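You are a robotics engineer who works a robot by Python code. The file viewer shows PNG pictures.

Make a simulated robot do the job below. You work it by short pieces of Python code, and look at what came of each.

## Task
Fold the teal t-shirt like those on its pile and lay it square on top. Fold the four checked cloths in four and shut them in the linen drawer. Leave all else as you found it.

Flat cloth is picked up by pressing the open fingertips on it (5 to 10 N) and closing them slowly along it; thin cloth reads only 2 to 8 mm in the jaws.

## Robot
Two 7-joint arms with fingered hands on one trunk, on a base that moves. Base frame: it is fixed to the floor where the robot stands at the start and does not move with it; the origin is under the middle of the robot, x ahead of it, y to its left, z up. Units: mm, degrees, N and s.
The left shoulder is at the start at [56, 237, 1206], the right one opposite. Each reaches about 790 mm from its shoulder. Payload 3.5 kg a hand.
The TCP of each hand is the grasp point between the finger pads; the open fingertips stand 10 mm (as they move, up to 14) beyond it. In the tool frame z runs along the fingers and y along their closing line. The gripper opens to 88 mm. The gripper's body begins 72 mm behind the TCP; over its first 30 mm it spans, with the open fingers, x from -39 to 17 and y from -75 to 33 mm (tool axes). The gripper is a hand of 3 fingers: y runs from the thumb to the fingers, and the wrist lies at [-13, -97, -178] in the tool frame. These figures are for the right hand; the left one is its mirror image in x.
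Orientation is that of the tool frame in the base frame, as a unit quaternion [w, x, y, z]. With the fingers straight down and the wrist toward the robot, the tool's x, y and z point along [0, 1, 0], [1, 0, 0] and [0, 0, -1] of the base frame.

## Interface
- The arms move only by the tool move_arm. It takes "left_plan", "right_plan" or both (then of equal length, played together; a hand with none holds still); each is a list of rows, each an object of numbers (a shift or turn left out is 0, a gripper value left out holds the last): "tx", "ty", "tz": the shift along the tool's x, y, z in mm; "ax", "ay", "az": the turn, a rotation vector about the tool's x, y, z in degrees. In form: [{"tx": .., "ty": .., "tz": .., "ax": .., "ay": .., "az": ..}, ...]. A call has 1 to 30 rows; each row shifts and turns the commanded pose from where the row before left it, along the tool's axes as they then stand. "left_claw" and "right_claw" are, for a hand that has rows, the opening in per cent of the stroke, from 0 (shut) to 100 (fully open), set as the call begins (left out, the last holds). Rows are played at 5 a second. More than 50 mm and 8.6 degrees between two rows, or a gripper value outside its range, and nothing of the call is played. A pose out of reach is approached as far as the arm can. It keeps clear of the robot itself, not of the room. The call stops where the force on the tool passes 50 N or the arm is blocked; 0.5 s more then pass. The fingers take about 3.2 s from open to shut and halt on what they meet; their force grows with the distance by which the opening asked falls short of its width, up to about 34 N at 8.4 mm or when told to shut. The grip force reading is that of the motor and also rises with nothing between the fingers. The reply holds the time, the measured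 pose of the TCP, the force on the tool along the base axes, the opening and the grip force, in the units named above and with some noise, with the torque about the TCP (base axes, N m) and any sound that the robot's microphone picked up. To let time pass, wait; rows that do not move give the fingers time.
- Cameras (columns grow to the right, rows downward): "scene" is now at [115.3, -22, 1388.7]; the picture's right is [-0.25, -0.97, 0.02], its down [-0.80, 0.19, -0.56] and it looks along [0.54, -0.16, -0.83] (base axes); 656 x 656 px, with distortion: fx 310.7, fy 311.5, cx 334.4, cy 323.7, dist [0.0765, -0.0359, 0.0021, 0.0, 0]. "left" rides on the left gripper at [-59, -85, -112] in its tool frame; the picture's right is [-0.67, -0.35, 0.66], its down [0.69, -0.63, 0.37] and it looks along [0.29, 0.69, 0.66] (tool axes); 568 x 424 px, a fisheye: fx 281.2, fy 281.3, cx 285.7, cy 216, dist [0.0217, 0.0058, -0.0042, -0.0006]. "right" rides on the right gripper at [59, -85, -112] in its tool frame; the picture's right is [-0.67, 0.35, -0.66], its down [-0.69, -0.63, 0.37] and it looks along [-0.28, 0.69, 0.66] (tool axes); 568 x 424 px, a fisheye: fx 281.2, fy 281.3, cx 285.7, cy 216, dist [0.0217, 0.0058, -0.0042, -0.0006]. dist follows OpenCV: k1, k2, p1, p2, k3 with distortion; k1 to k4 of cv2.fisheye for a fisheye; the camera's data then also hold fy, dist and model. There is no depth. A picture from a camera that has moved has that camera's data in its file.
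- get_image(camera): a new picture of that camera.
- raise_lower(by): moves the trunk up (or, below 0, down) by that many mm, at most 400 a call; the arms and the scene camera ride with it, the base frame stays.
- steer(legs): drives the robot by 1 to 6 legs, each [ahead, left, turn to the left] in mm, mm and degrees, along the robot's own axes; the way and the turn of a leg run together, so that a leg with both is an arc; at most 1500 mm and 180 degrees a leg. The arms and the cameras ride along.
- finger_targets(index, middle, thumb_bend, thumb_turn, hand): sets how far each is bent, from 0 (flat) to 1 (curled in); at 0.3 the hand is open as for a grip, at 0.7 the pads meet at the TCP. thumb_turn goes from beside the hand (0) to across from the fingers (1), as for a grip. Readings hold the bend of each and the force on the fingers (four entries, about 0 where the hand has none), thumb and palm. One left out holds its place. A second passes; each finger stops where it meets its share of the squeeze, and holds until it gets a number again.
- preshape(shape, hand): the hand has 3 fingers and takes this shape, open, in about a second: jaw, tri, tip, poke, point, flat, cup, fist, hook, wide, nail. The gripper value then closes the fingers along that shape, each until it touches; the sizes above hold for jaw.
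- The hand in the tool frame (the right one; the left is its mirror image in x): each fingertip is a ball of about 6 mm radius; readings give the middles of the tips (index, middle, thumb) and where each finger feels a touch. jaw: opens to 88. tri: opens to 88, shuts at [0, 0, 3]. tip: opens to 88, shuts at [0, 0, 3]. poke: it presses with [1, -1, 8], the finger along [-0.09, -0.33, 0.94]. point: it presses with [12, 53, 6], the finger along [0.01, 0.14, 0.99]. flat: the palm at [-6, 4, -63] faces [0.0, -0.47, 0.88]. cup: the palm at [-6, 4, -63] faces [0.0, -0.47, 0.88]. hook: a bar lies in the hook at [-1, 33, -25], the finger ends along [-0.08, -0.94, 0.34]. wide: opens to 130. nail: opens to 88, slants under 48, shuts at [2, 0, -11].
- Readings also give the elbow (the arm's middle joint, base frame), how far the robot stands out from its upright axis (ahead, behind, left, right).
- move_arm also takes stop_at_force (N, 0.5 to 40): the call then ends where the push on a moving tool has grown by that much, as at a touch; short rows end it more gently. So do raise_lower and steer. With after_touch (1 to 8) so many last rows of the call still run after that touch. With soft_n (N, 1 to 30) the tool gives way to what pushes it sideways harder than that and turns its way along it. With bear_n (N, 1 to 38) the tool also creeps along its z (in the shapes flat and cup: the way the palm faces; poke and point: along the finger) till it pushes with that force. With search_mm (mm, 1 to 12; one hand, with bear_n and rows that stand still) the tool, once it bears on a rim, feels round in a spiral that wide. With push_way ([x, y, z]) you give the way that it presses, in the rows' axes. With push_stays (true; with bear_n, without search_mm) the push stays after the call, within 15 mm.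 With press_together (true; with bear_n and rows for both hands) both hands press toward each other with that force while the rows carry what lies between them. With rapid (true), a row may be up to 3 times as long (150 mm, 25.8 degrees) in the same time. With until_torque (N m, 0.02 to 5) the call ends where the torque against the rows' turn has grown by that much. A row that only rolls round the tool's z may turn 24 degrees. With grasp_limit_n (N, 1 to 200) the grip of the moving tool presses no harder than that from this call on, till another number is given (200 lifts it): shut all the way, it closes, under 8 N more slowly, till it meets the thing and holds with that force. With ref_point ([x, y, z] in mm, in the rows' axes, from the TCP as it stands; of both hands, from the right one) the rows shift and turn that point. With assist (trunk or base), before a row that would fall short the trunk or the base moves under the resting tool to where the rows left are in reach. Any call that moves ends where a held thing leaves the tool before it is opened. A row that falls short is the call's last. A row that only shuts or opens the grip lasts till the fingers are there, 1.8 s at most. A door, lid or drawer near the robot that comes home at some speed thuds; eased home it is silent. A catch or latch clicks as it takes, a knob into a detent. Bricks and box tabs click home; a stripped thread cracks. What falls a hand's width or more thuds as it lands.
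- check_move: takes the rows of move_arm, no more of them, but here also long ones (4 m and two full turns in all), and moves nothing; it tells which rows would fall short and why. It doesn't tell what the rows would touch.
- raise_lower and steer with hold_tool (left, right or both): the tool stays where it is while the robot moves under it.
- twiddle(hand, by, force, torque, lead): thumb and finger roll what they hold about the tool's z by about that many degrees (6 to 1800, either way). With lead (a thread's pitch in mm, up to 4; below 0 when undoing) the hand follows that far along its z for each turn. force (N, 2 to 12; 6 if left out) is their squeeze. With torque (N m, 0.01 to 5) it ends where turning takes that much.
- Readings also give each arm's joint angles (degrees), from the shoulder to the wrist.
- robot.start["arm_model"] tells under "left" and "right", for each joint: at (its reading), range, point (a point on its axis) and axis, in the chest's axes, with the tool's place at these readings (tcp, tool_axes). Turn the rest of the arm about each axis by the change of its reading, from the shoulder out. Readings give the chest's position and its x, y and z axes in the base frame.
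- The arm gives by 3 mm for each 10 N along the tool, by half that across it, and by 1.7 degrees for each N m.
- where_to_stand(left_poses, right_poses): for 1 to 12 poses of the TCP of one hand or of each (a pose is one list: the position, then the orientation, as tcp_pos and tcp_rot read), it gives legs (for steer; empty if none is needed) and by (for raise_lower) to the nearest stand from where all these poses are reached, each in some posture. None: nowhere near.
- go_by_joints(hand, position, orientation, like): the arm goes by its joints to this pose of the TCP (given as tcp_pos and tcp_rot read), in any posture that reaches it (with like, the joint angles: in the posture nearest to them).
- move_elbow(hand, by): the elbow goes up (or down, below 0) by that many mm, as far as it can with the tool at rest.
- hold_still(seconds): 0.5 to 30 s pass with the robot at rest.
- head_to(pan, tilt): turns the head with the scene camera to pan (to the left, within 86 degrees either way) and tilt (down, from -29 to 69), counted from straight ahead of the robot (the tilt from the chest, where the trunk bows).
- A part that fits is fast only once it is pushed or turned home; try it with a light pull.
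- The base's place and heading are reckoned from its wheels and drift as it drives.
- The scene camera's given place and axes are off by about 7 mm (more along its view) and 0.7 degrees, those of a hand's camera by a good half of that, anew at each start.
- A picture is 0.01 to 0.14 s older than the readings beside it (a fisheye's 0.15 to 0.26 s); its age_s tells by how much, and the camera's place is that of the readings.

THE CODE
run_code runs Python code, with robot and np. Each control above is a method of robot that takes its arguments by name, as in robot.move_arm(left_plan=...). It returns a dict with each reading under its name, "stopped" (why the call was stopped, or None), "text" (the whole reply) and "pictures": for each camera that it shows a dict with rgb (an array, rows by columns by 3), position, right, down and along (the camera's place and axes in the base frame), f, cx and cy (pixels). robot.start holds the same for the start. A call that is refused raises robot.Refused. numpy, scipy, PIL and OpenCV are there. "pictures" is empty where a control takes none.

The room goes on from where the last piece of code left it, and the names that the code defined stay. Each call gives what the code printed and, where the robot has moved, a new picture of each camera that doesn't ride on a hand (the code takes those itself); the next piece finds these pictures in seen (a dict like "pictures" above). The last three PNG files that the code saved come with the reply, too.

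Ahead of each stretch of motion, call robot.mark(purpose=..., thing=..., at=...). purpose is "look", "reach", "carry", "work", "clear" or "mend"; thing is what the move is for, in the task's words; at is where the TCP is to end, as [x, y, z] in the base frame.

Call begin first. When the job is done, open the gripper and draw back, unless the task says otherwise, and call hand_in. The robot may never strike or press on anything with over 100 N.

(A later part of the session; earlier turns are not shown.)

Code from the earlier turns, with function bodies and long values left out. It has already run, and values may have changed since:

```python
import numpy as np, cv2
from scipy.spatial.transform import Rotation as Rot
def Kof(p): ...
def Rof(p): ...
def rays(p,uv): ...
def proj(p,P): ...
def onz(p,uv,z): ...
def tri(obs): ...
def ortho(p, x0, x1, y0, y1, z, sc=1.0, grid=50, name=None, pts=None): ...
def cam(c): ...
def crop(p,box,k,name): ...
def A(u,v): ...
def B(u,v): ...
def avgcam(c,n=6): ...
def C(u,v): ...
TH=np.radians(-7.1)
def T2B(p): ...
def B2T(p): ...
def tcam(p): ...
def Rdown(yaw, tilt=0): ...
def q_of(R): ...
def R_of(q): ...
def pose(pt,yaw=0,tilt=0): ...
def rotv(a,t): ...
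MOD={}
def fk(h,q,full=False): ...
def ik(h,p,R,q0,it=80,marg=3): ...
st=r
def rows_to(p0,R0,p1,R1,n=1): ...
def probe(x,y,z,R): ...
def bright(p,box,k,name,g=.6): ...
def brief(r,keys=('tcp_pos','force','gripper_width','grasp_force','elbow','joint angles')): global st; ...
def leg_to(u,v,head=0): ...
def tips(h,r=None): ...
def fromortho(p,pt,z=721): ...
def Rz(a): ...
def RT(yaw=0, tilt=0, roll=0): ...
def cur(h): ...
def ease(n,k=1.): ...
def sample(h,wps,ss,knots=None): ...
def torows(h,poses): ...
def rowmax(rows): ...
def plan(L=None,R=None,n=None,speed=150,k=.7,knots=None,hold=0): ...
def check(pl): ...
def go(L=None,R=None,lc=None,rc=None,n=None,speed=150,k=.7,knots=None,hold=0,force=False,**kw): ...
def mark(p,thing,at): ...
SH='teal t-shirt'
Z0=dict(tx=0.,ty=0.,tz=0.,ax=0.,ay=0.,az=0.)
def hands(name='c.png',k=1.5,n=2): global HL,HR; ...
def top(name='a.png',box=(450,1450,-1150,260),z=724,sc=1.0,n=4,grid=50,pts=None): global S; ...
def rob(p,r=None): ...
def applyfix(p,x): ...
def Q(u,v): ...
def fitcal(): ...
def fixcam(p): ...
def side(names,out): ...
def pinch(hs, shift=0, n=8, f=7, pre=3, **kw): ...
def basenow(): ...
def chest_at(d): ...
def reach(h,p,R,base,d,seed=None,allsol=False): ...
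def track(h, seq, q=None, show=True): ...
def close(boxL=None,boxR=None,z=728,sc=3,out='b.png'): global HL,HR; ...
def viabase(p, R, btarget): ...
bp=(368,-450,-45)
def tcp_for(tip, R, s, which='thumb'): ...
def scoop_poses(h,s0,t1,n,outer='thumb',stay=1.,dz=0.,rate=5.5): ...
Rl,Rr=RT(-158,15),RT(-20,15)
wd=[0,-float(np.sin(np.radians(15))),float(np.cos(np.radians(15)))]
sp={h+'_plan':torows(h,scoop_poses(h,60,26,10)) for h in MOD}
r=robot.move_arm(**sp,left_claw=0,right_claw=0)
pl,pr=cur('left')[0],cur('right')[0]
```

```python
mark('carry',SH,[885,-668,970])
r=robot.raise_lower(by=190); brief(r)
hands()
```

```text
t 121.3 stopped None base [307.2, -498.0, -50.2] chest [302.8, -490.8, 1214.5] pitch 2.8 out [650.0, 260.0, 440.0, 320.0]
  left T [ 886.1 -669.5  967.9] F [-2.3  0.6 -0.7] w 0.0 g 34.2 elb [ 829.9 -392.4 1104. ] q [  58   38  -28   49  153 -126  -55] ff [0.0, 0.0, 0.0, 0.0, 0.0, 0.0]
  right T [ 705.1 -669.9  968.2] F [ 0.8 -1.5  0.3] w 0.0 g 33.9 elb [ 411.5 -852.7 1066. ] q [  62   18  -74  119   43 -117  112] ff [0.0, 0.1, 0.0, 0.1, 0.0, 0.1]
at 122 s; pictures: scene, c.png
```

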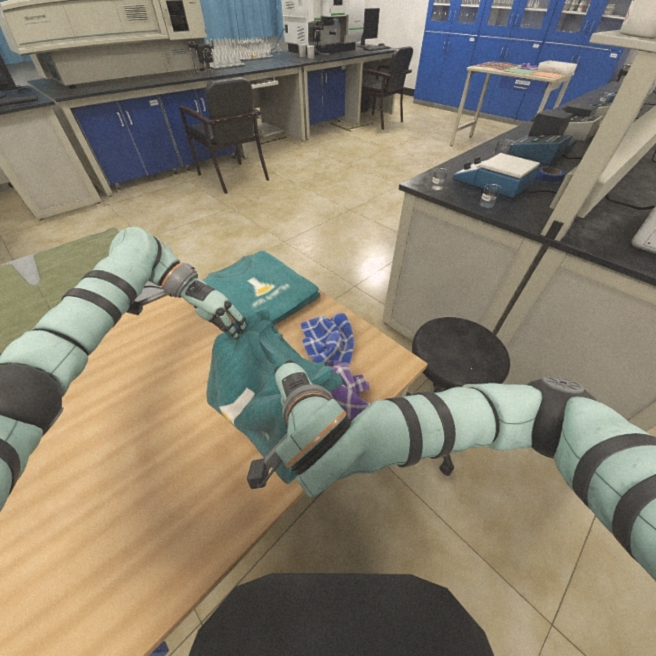

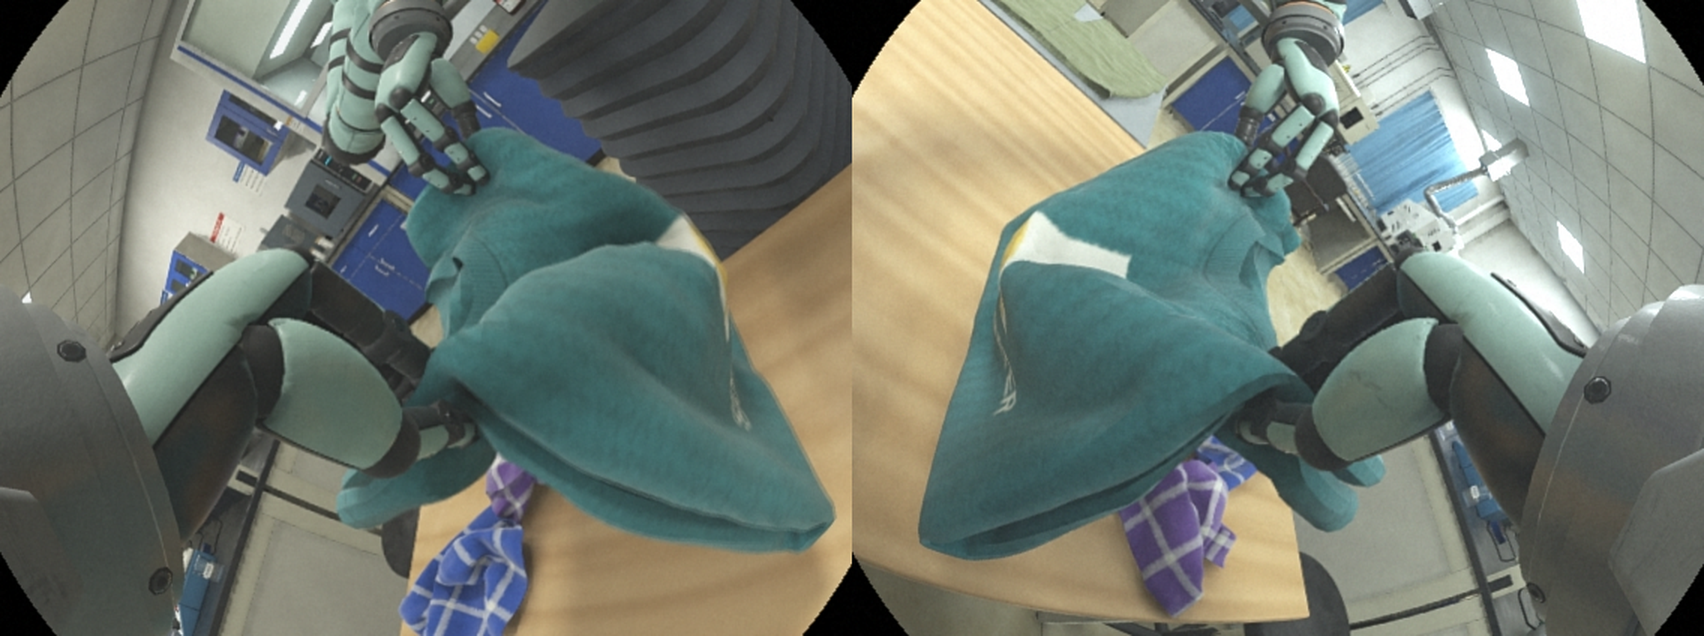

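```python
bq=(378,-880,0)
tl=viabase([945,-808,1055],RT(-68,15,15),bq); tr=viabase([945,-992,1055],RT(70,15,-15),bq)
print(tl[0],tr[0])
mark('carry',SH,[945,-808,1055])
pl,pr=cur('left')[0],cur('right')[0]
def pairpath(c_mid,tl,tr,f=.4):
    # midpoint poses that keep the hands' spacing while the pair turns
    d0=pl-pr; d1=tl[0]-tr[0]; a0=np.arctan2(d0[1],d0[0]); a1=np.arctan2(d1[1],d1[0]); out=[]
    for c,f in c_mid:
        a=a0+(a1-a0)*f; L=np.linalg.norm(d0)*(1-f)+np.linalg.norm(d1)*f; d=np.array([np.cos(a),np.sin(a),0])*L/2; out.append((np.array(c)+d,np.array(c)-d))
    return out
c1=(tl[0]+tr[0])/2; c0=(pl+pr)/2
m=pairpath([(c0+(c1-c0)*[.25,.25,.8],.33),(c0+(c1-c0)*[.62,.62,1],.67)],tl,tr)
go(L=[m[0][0],m[1][0],tl],R=[m[0][1],m[1][1],tr],n=15,knots=[0,.33,.67,1],k=.7)
hands('b.png')
r=robot.steer(legs=[leg_to(*bq)]); brief(r); print(basenow())
hands()
_=top(box=(550,1450,-1200,-550),sc=1.3,z=760)
```

```text
[ 829.6 -791.1 1055. ] [ 703.9 -925.4 1055. ]
t 125.7 stopped None base [307.2, -498.0, -50.2] chest [301.5, -491.7, 1214.5] pitch 2.8 out [600.0, 260.0, 450.0, 500.0]
  left T [ 829.5 -791.  1056.8] F [ 0.6 -0.9 -1.2] w 0.0 g 34.2 elb [ 827.5 -381.6 1093. ] q [ 55  38 -31  95  87 -72  -2] ff [0.1, 0.0, 0.0, 0.1, 0.0, 0.0]
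  right T [ 702.7 -925.  1055.5] F [ 0.1  0.  -0.8] w 0.0 g 34.0 elb [ 272.8 -960.6 1217. ] q [ 75  61 -68  96 105 -38 -17] ff [0.0, 0.1, 0.1, 0.1, 0.0, 0.0]
  >> left joints allow a turn about the tool's z of: [230.0, -130.0]
  >> right joints allow a turn about the tool's z of: [10.0, -220.0]
t 129.4 stopped None base [254.8, -924.5, -7.6] chest [252.1, -924.4, 1214.5] pitch 4.4 out [600.0, 260.0, 450.0, 500.0]
  left T [ 939.8 -817.5 1056.5] F [-0.9 -0.7 -0.2] w 0.0 g 33.9 elb [ 660.  -517.4 1093. ] q [ 55  38 -31  96  87 -72  -2] ff [0.0, 0.0, 0.0, 0.0, 0.0, 0.0]
  right T [  938.2 -1001.5  1055.5] F [0.2 0.3 0. ] w 0.0 g 33.5 elb [  646.  -1319.3  1217. ] q [ 75  61 -68  96 105 -38 -17] ff [0.0, 0.0, 0.0, 0.0, 0.0, 0.0]
(np.float64(367.11574301980806), np.float64(-885.9172203016567), np.float64(-0.5))
at 130 s; pictures: scene, b.png, c.png, a.png
```

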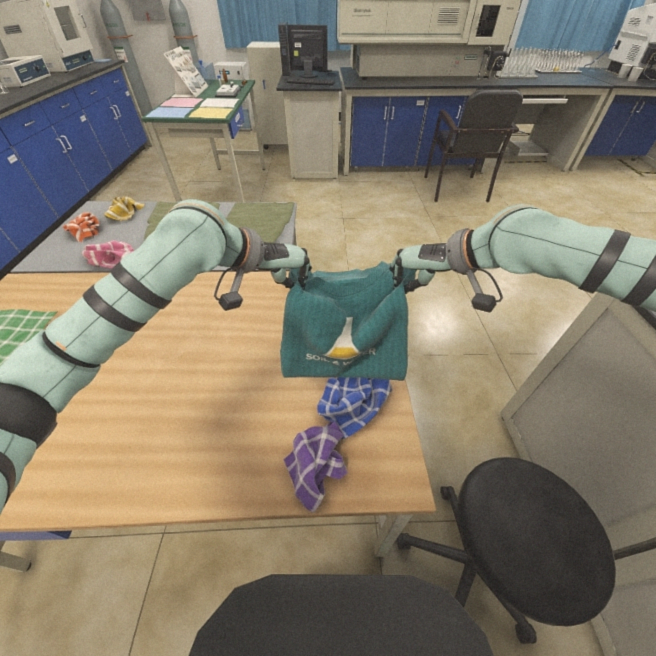

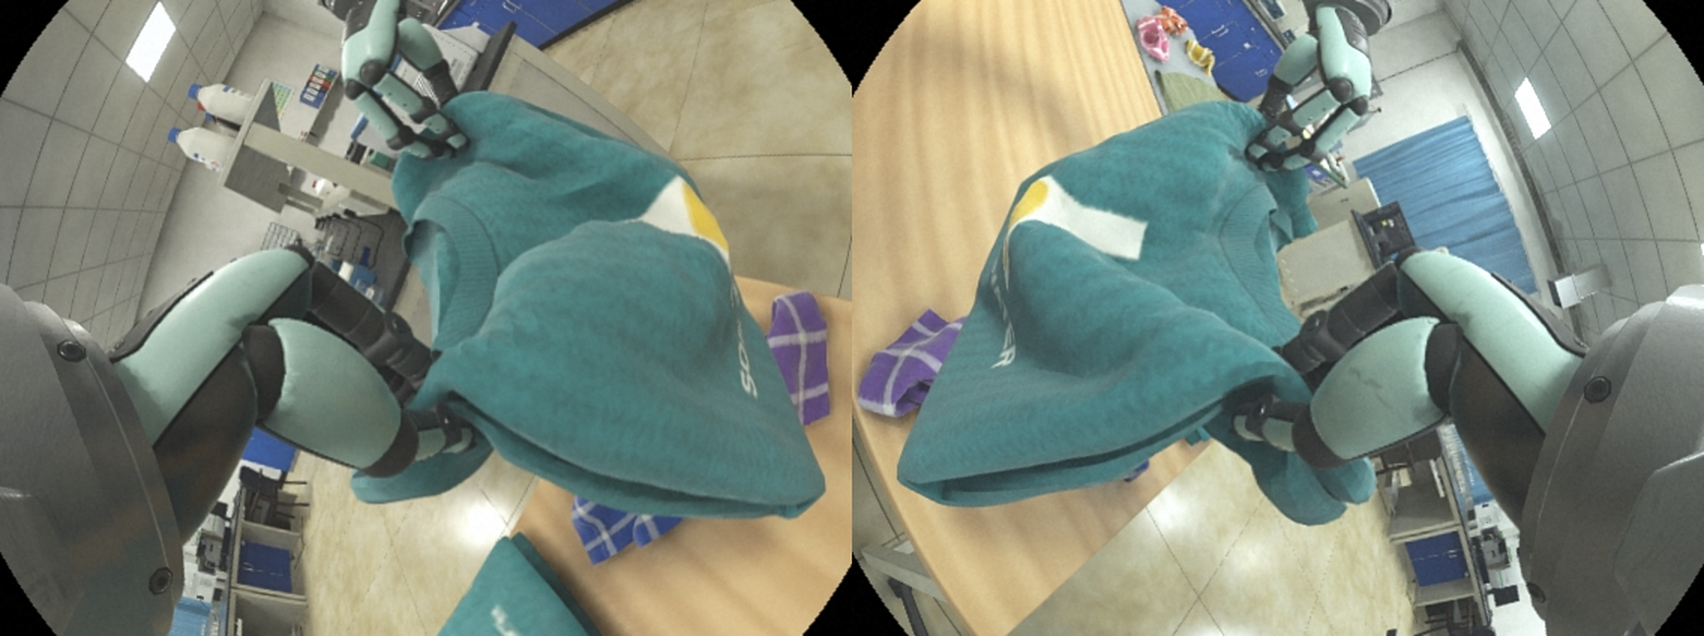

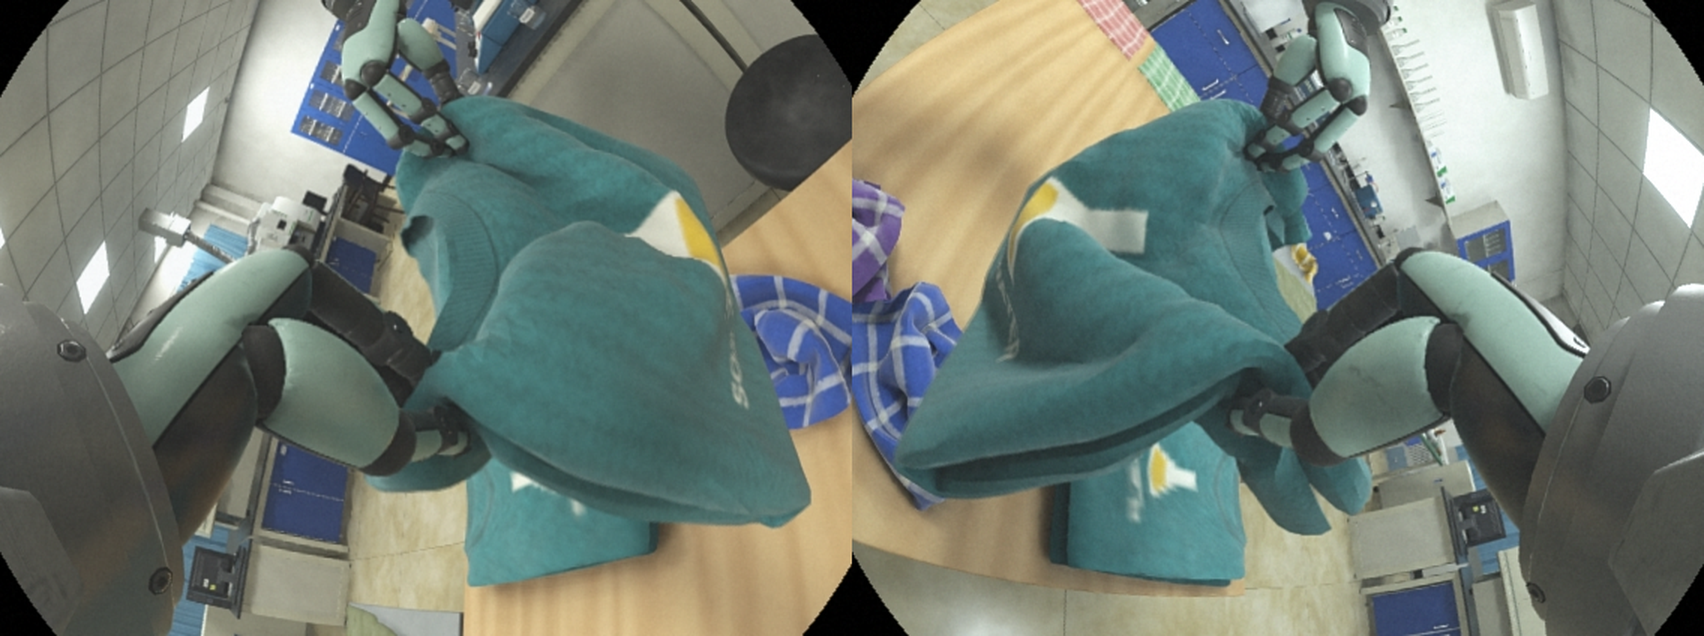

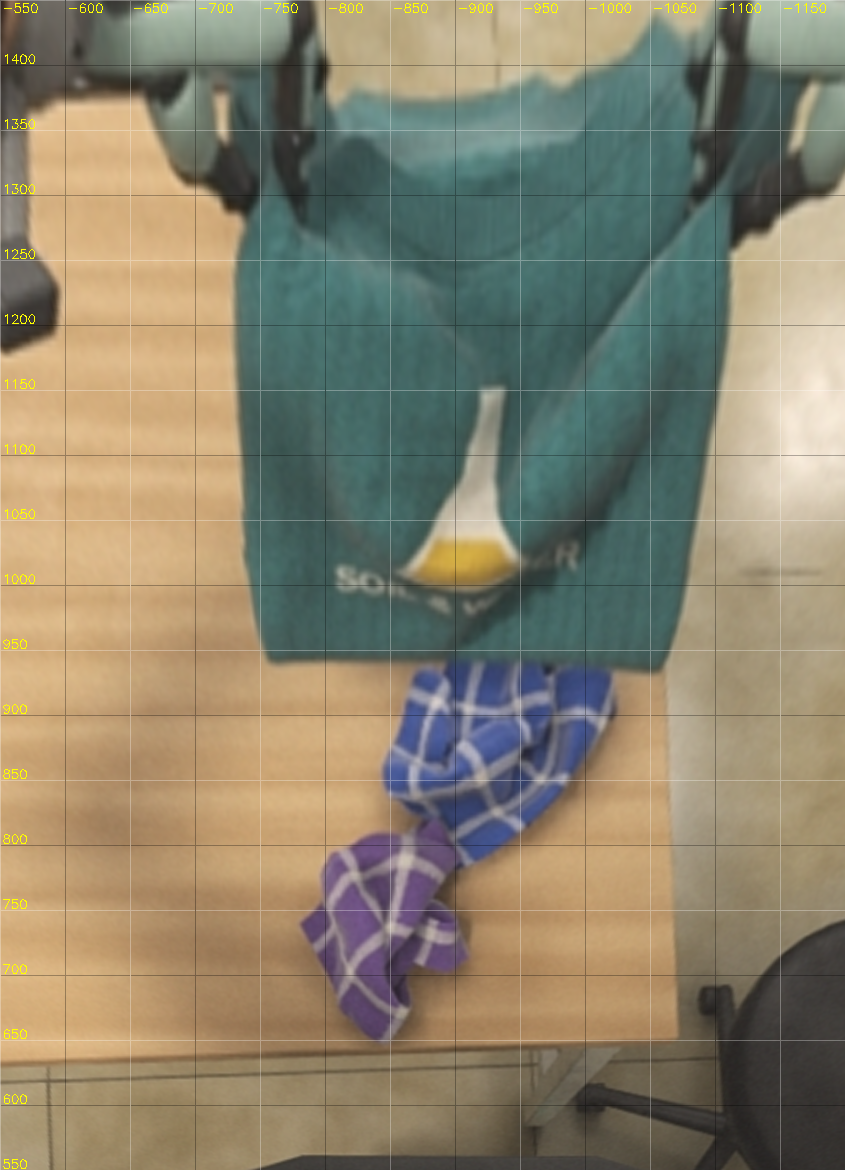

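```python
HL=avgcam('left',4);HR=avgcam('right',4); Sf=fixcam(S)
ortho(tcam(HL),950,1450,-950,-700,758,sc=2,grid=25,name='l.png');ortho(tcam(HR),950,1450,-1120,-870,758,sc=2,grid=25,name='r.png'); side(['l.png','r.png'],'a.png')
ortho(tcam(Sf),550,800,-1150,-550,722,sc=2,grid=25,name='b.png')
# fold-end corners of the hanging bundle
print(B2T(tri([(Sf,(283,377)),(HL,(800/1.5,515/1.5))])[0]),tri([(Sf,(283,377)),(HL,(800/1.5,515/1.5))])[1])
print(B2T(tri([(Sf,(405,379)),(HR,(905/1.5-568,475/1.5))])[0]),tri([(Sf,(405,379)),(HR,(905/1.5-568,475/1.5))])[1])
print(st['trunk travel left (down, up)'])
```

```text
[ 887.9 -772.1  834.2] [1.6 1.6]
[  870.9 -1031.1   859.5] [6. 6.]
[-290.0, 164.0]
at 131 s; pictures: a.png, b.png
```

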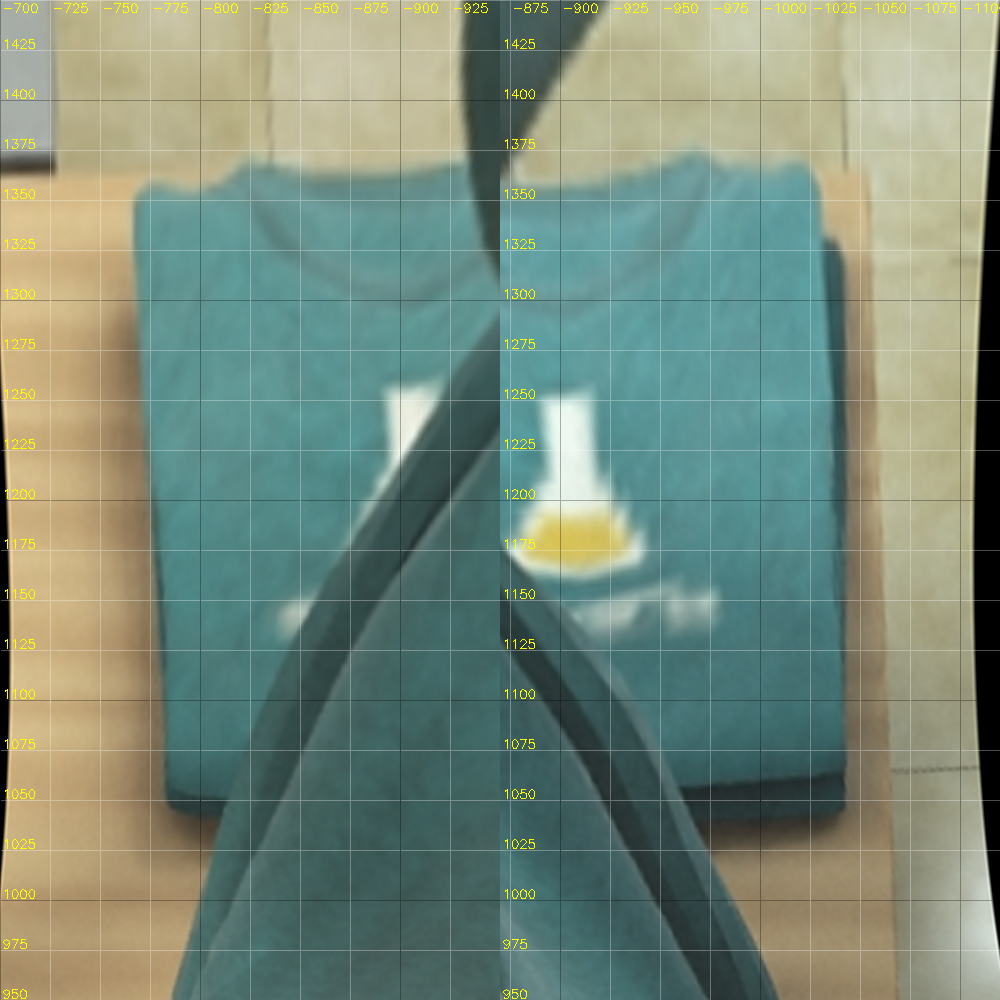

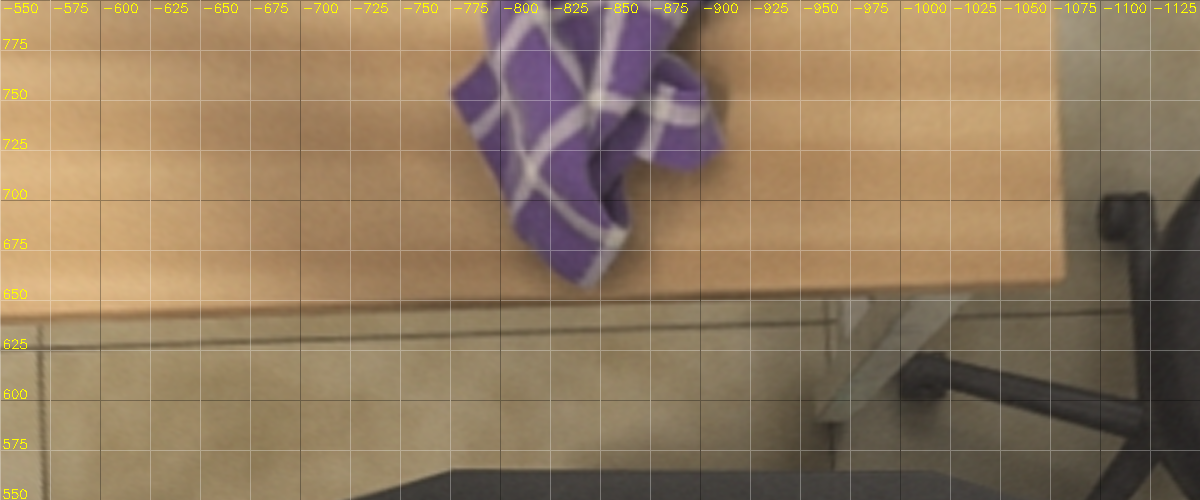

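```python
mark('carry',SH,[1283,-810,785])
r=robot.raise_lower(by=-285,hold_tool='both'); brief(r); print(st['trunk travel left (down, up)'],rob(st['chest position']))
_=top(box=(500,1450,-1200,-550),sc=1.2,z=722); hands(); print(rob(fixcam(S)['position']))
```

```text
t 136.1 stopped None base [254.9, -924.4, -7.6] chest [382.6, -940.6, 887.1] pitch 30.5 out [590.0, 260.0, 440.0, 500.0]
  left T [ 938.  -816.7 1058. ] F [-0.2 -0.3 -1.4] w 0.0 g 33.9 elb [ 811.  -523.8  982. ] q [ 127   59  -29   96  128 -109   38] ff [0.0, 0.1, 0.0, 0.0, 0.0, 0.0]
  right T [  936.7 -1000.1  1057.4] F [ 1.  -0.4  0.2] w 0.0 g 33.8 elb [  739.9 -1312.6  1022. ] q [140  77 -54  97 138 -86  17] ff [0.1, 0.0, 0.0, 0.0, 0.0, 0.1]
[-5.0, 449.0] [128.7   0.8 887.1]
[ 333.4    3.1 1013.5]
at 137 s; pictures: scene, a.png, c.png
```

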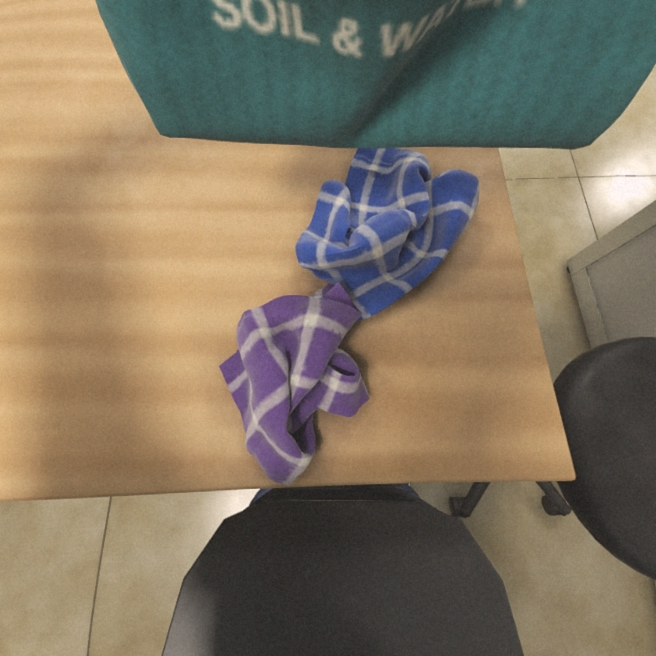

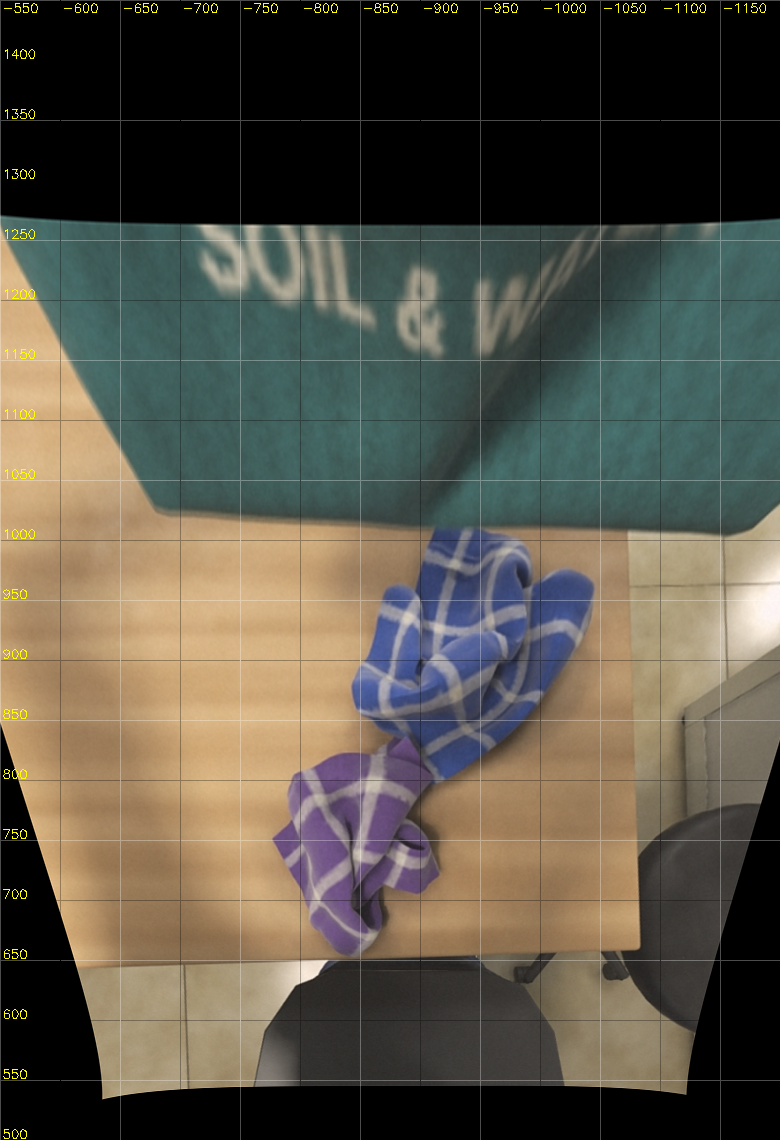

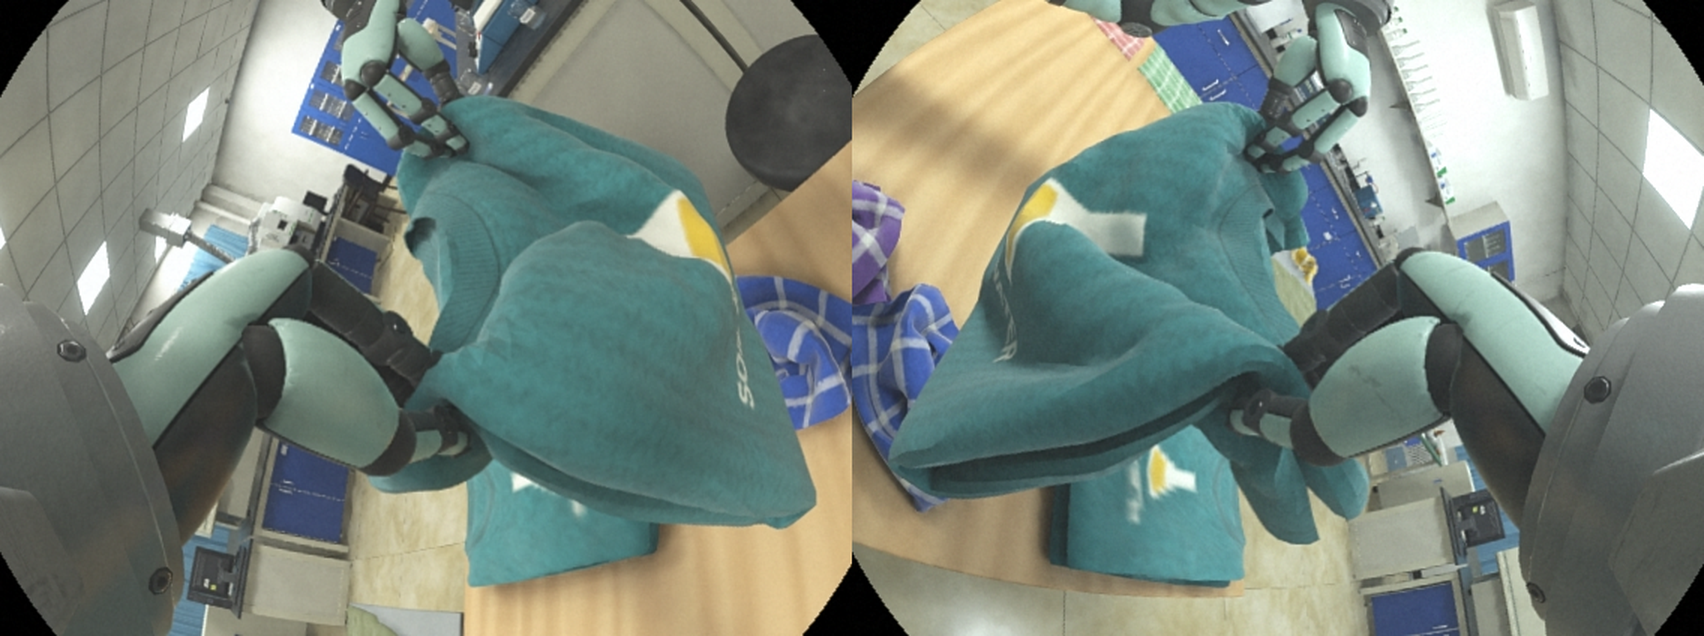

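```python
def chest_at(d):
    ds=[-180,-15,0,83,190,312]; x=np.interp(d,ds,[-20,-6,-2,26,69,129]); pit=np.interp(d,ds,[1.5,4.2,5.1,10.3,19,30.5])
    return np.array([x,0,1199-d]),Rot.from_euler('y',pit,degrees=True).as_matrix()
def Rp(h,pitch,yaw,tilt):
    # the grip as taken (yaw from the bundle's length axis), pitched collar-up about the bundle's cross axis
    s=1 if h=='right' else -1
    return Rz(2.9)@Rot.from_euler('y',-pitch,degrees=True).as_matrix()@RT(s*yaw,tilt)
b=basenow()
for pitch in (35,45,55,65):
  for yaw,tilt in ((69,20),(69,5),(55,20),(55,5),(45,10)):
    o=[]
    for h,v in (('left',-810),('right',-992)):
        R=Rp(h,pitch,yaw,tilt); c,Rc=chest_at(312); sh=Rz(b[2])@(c+Rc@np.array([37.5,241 if h=='left' else -239,1]))+[b[0],b[1],0]
        w=np.array([0,v,788])+R@np.array([13 if h=='left' else -13,-97,-178]); 
        umax=sh[0]+np.sqrt(585**2-(w[1]-sh[1])**2-(w[2]-sh[2])**2)-w[0]
        camz=(np.array([0,v,788])+R@np.array([-59 if h=='left' else 59,-85,-112]))
        o+=[umax,w[2],camz[1],camz[2]]
    print(pitch,yaw,tilt,np.round(o))
```

```text
35 69 20 [ 1235.   874.  -727.   795.  1216.   874. -1087.   795.]
35 69 5 [ 1237.   910.  -750.   822.  1224.   910. -1066.   822.]
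35 55 20 [ 1261.   854.  -754.   784.  1244.   854. -1062.   784.]
35 55 5 [ 1257.   896.  -774.   815.  1246.   896. -1043.   815.]
35 45 10 [ 1273.   872.  -786.   800.  1263.   872. -1031.   800.]
45 69 20 [ 1247.   853.  -727.   773.  1229.   853. -1087.   773.]
45 69 5 [ 1257.   888.  -750.   799.  1245.   888. -1066.   799.]
45 55 20 [ 1269.   829.  -754.   760.  1253.   829. -1062.   760.]
45 55 5 [ 1274.   869.  -774.   789.  1263.   869. -1043.   789.]
45 45 10 [ 1284.   843.  -786.   774.  1274.   843. -1031.   774.]
55 69 20 [ 1256.   830.  -727.   752.  1237.   830. -1087.   752.]
55 69 5 [ 1272.   862.  -750.   775.  1260.   862. -1066.   775.]
55 55 20 [ 1271.   802.  -754.   737.  1255.   802. -1061.   737.]
55 55 5 [ 1285.   841.  -774.   764.  1275.   841. -1043.   764.]
55 45 10 [ 1289.   813.  -786.   749.  1279.   813. -1030.   749.]
65 69 20 [ 1259.   806.  -727.   732.  1240.   806. -1087.   732.]
65 69 5 [ 1282.   834.  -750.   751.  1270.   834. -1066.   751.]
65 55 20 [ 1268.   775.  -753.   715.  1251.   775. -1061.   715.]
65 55 5 [ 1289.   811.  -774.   739.  1279.   811. -1042.   739.]
65 45 10 [ 1287.   782.  -786.   724.  1277.   782. -1030.   724.]
at 137 s; pictures: none, as the robot has not moved
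```

```python
mark('carry',SH,[1283,-810,805])
r=robot.steer(legs=[leg_to(374,-900,2.6)]); brief(r); print(basenow())
r=robot.head_to(pan=0,tilt=14); st=r
b=basenow()
for pitch,yaw,tilt in ((45,55,8),(45,50,8),(50,50,5),(45,45,8)):
    o=[]
    for h,v in (('left',-810),('right',-992)):
        R=Rp(h,pitch,yaw,tilt); c=B2T(st['chest position']); Rc=Rz(-np.degrees(TH))@np.array(st['chest axes']).T; sh=c+Rc@np.array([37.5,241 if h=='left' else -239,1])
        w=np.array([0,v,805])+R@np.array([13 if h=='left' else -13,-97,-178]); 
        o+=[sh[0]+np.sqrt(585**2-(w[1]-sh[1])**2-(w[2]-sh[2])**2)-w[0]]
    print(pitch,yaw,tilt,np.round(o))
go(L=[[1030,-819,1040],([1100,-819,990],Rp('left',30,64,12))],R=[[1039,-1002,1035],([1109,-1002,980],Rp('right',30,64,12))],speed=90,knots=[0,.52,1])
hands(); _=top(box=(900,1450,-1150,-650),sc=2,z=760)
```

```text
t 138.3 stopped None base [260.5, -937.3, -4.6] chest [389.1, -948.4, 886.9] pitch 30.7 out [600.0, 260.0, 440.0, 500.0]
  left T [ 942.3 -800.2 1056.4] F [ 0.2 -0.4 -2.3] w 0.0 g 33.7 elb [ 798.7 -514.2  981. ] q [ 127   59  -29   96  128 -109   38] ff [0.0, 0.0, 0.1, 0.1, 0.0, 0.0]
  right T [ 950.5 -983.6 1055.6] F [ 0.6  0.4 -0.9] w 0.0 g 34.4 elb [  769.4 -1306.9  1021. ] q [140  77 -54  97 138 -86  17] ff [0.0, 0.1, 0.1, 0.1, 0.0, 0.0]
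(np.float64(374.3541339680336), np.float64(-897.9145406891702), np.float64(2.5))
45 55 8 [1269. 1282.]
45 50 8 [1274. 1288.]
50 50 5 [1279. 1294.]
45 45 8 [1279. 1294.]
t 142.4 stopped None base [260.5, -937.3, -4.6] chest [389.8, -948.5, 886.2] pitch 30.8 out [750.0, 260.0, 390.0, 490.0]
  left T [1100.6 -819.   989.8] F [ 0.4 -2.3 -2.1] w 0.0 g 33.9 elb [ 836.6 -559.9  893. ] q [112  44 -22  84  95 -87   3] ff [0.1, 0.0, 0.1, 0.1, 0.0, 0.0]
  right T [ 1109.2 -1002.6   979.6] F [-0.1  1.3 -0.1] w 0.0 g 33.8 elb [  807.8 -1299.1   950. ] q [119  71 -50  86 118 -62 -15] ff [0.1, 0.1, 0.0, 0.0, 0.0, 0.0]
  >> left joints allow a turn about the tool's z of: [70.0, -130.0]
  >> right joints allow a turn about the tool's z of: [130.0, -80.0]
at 143 s; pictures: scene, c.png, a.png
```

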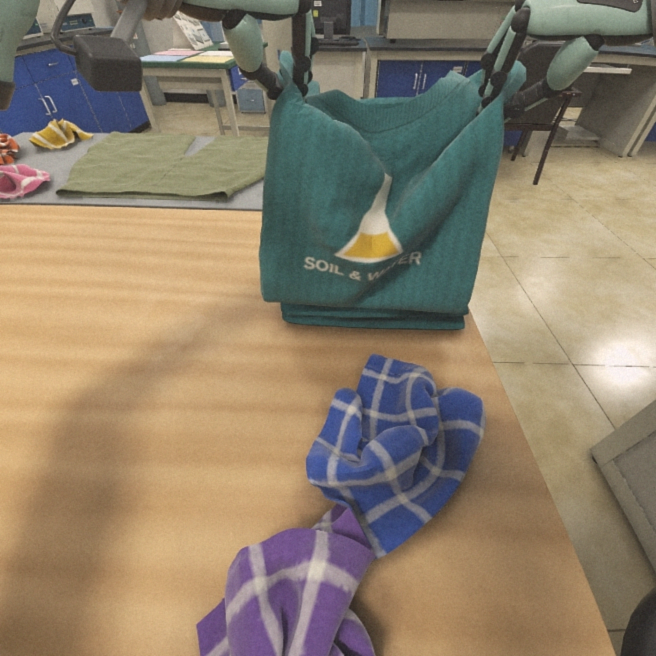

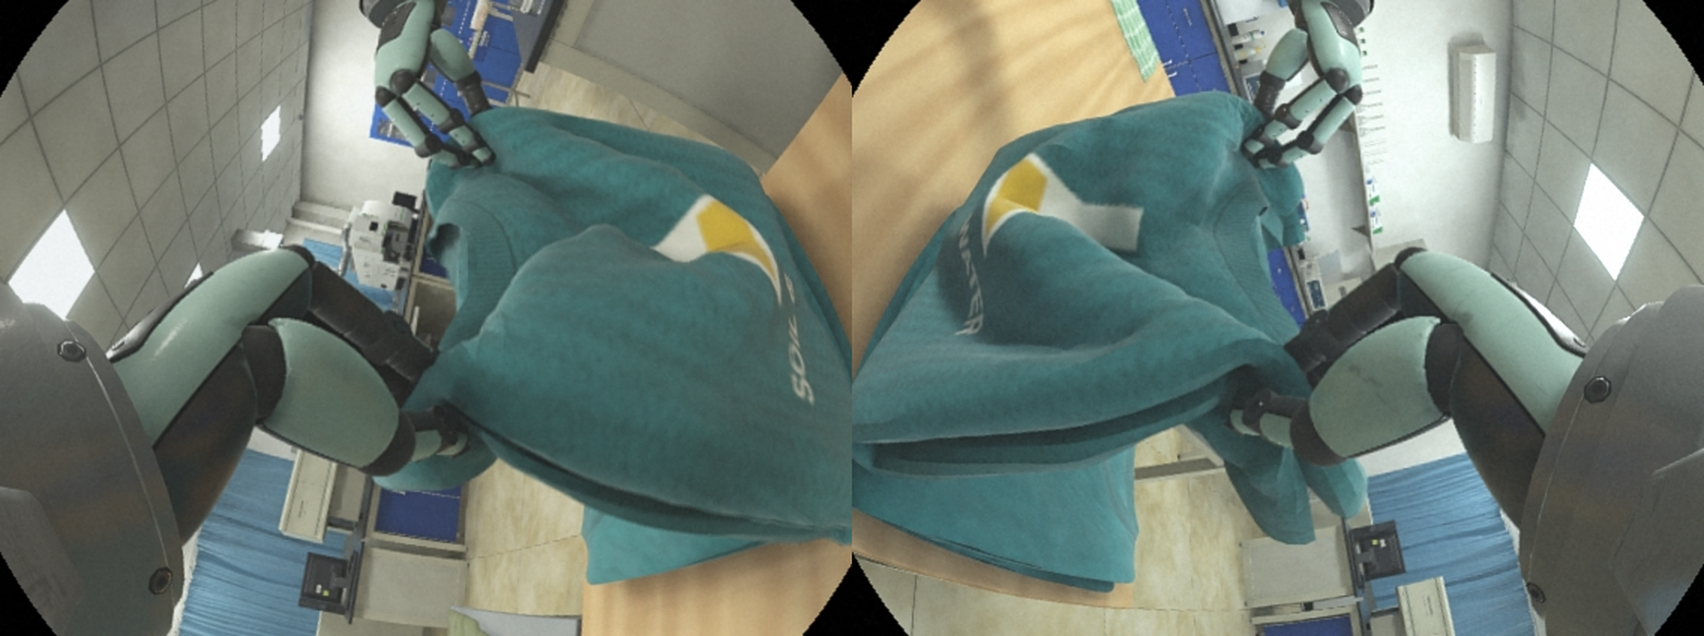

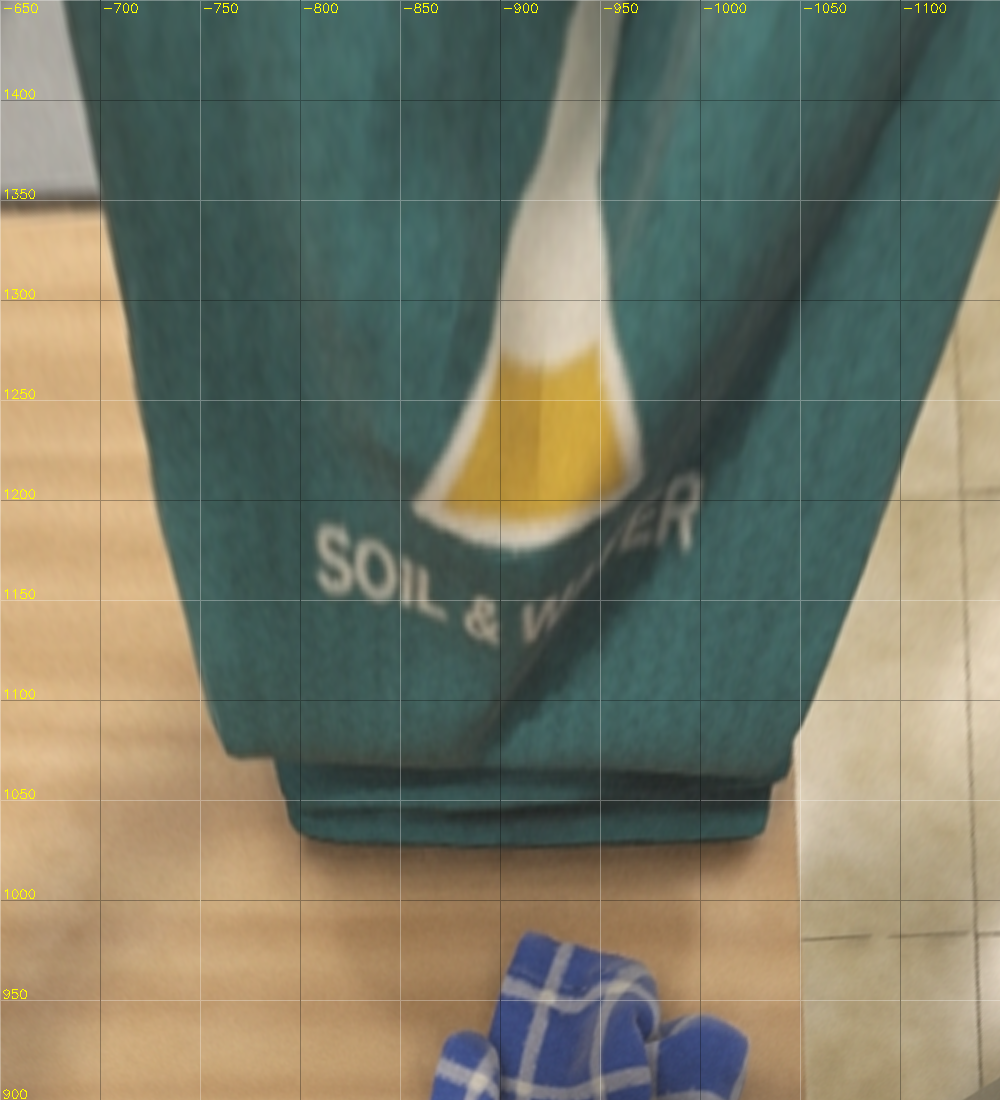

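```python
go(L=[[1090,-826,976],([1170,-820,943],Rp('left',36,58,10)),[1238,-814,878],([1275,-810,810],Rp('left',47,47,7))],
   R=[[1108,-1009,963],([1185,-1003,932],Rp('right',36,58,10)),[1249,-997,872],([1284,-993,810],Rp('right',47,47,7))],n=20,knots=[0,.15,.45,.73,1],k=.4)
hands(); _=top(box=(900,1450,-1150,-650),sc=2,z=775)
```

```text
t 150.7 stopped None base [260.5, -937.3, -4.6] chest [389.7, -948.4, 886.9] pitch 30.7 out [920.0, 260.0, 330.0, 410.0]
  left T [1274.1 -810.2  810.5] F [ 0.3  0.6 -1.5] w 0.0 g 34.3 elb [ 838.6 -624.1  794. ] q [ 98  27 -22  54  57 -34 -29] ff [0.0, 0.1, 0.0, 0.1, 0.0, 0.0]
  right T [1283.9 -991.7  810.8] F [0.5 0.5 1.9] w 0.0 g 34.4 elb [  855.9 -1216.5   840. ] q [102  47 -50  57  88 -20 -38] ff [0.1, 0.0, 0.1, 0.1, 0.0, 0.1]
  >> left joints allow a turn about the tool's z of: [30.0, -60.0]
  >> right joints allow a turn about the tool's z of: [0.0, -40.0]
at 151 s; pictures: scene, c.png, a.png
```

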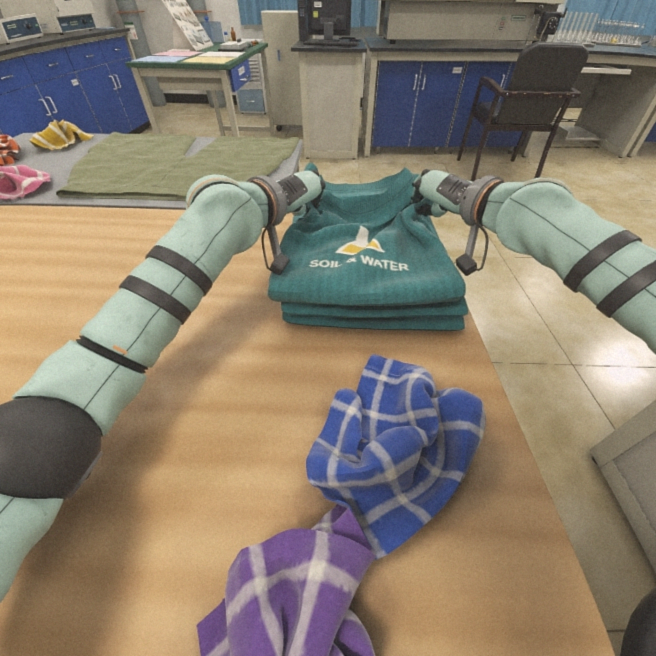

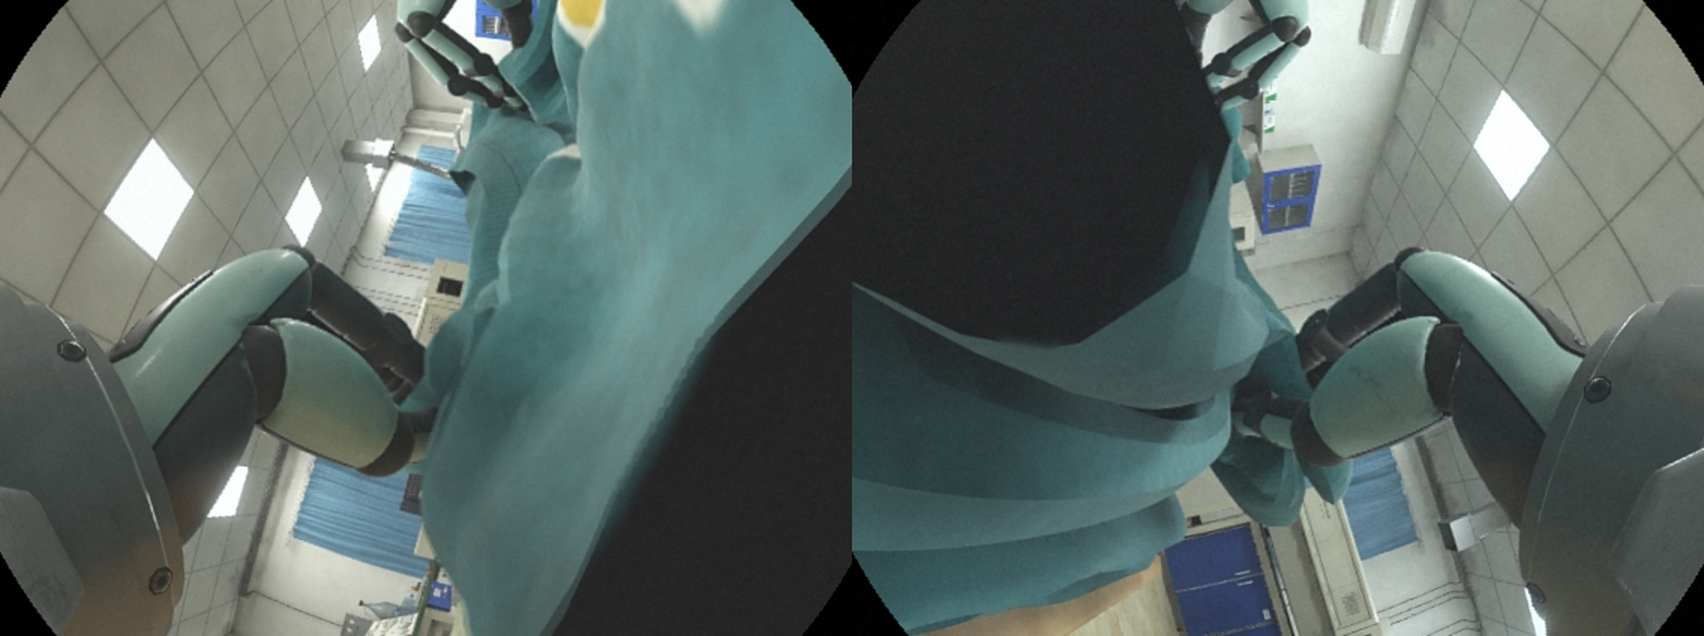

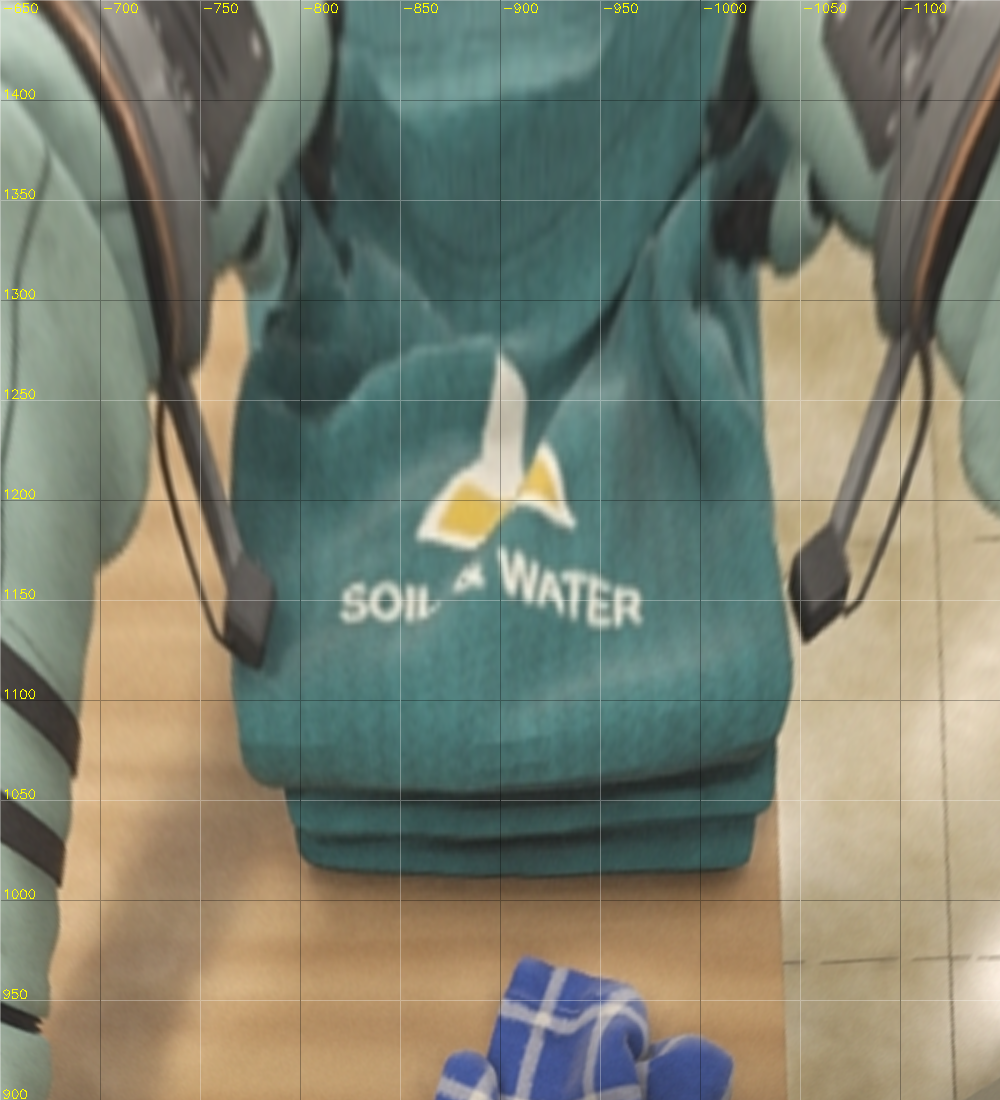

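```python
mark('clear',SH,[1190,-745,880])
go(L=[[1274,-803,806],[1271,-783,805],([1255,-748,815],Rp('left',42,50,7)),([1190,-738,880],Rp('left',25,55,5))],
   R=[[1283,-1000,806],[1280,-1020,805],([1264,-1055,815],Rp('right',42,50,7)),([1199,-1065,880],Rp('right',25,55,5))],lc=45,rc=45,n=16,knots=[0,.15,.45,.72,1],k=0)
hands(); _=top(box=(950,1450,-1150,-650),sc=2,z=785)
```

```text
t 155.0 stopped None base [260.5, -937.3, -4.6] chest [390.3, -948.5, 886.4] pitch 30.8 out [860.0, 260.0, 400.0, 470.0]
  left T [1189.6 -738.   879. ] F [ 0.3 -1.2 -0.4] w 40.3 g 0.0 elb [ 833.8 -553.2  858. ] q [105  44 -24  66  89 -79  -9] ff [0.0, 0.1, 0.0, 0.1, 0.1, 0.0]
  right T [ 1199.2 -1065.3   879.9] F [ 0.7 -1.5  0.1] w 40.3 g 0.1 elb [  830.1 -1276.2   915. ] q [112  64 -51  66 115 -63 -22] ff [0.1, 0.1, 0.0, 0.1, 0.0, 0.1]
  >> left joints allow a turn about the tool's z of: [30.0, -140.0]
  >> right joints allow a turn about the tool's z of: [160.0, -30.0]
at 155 s; pictures: scene, c.png, a.png
```

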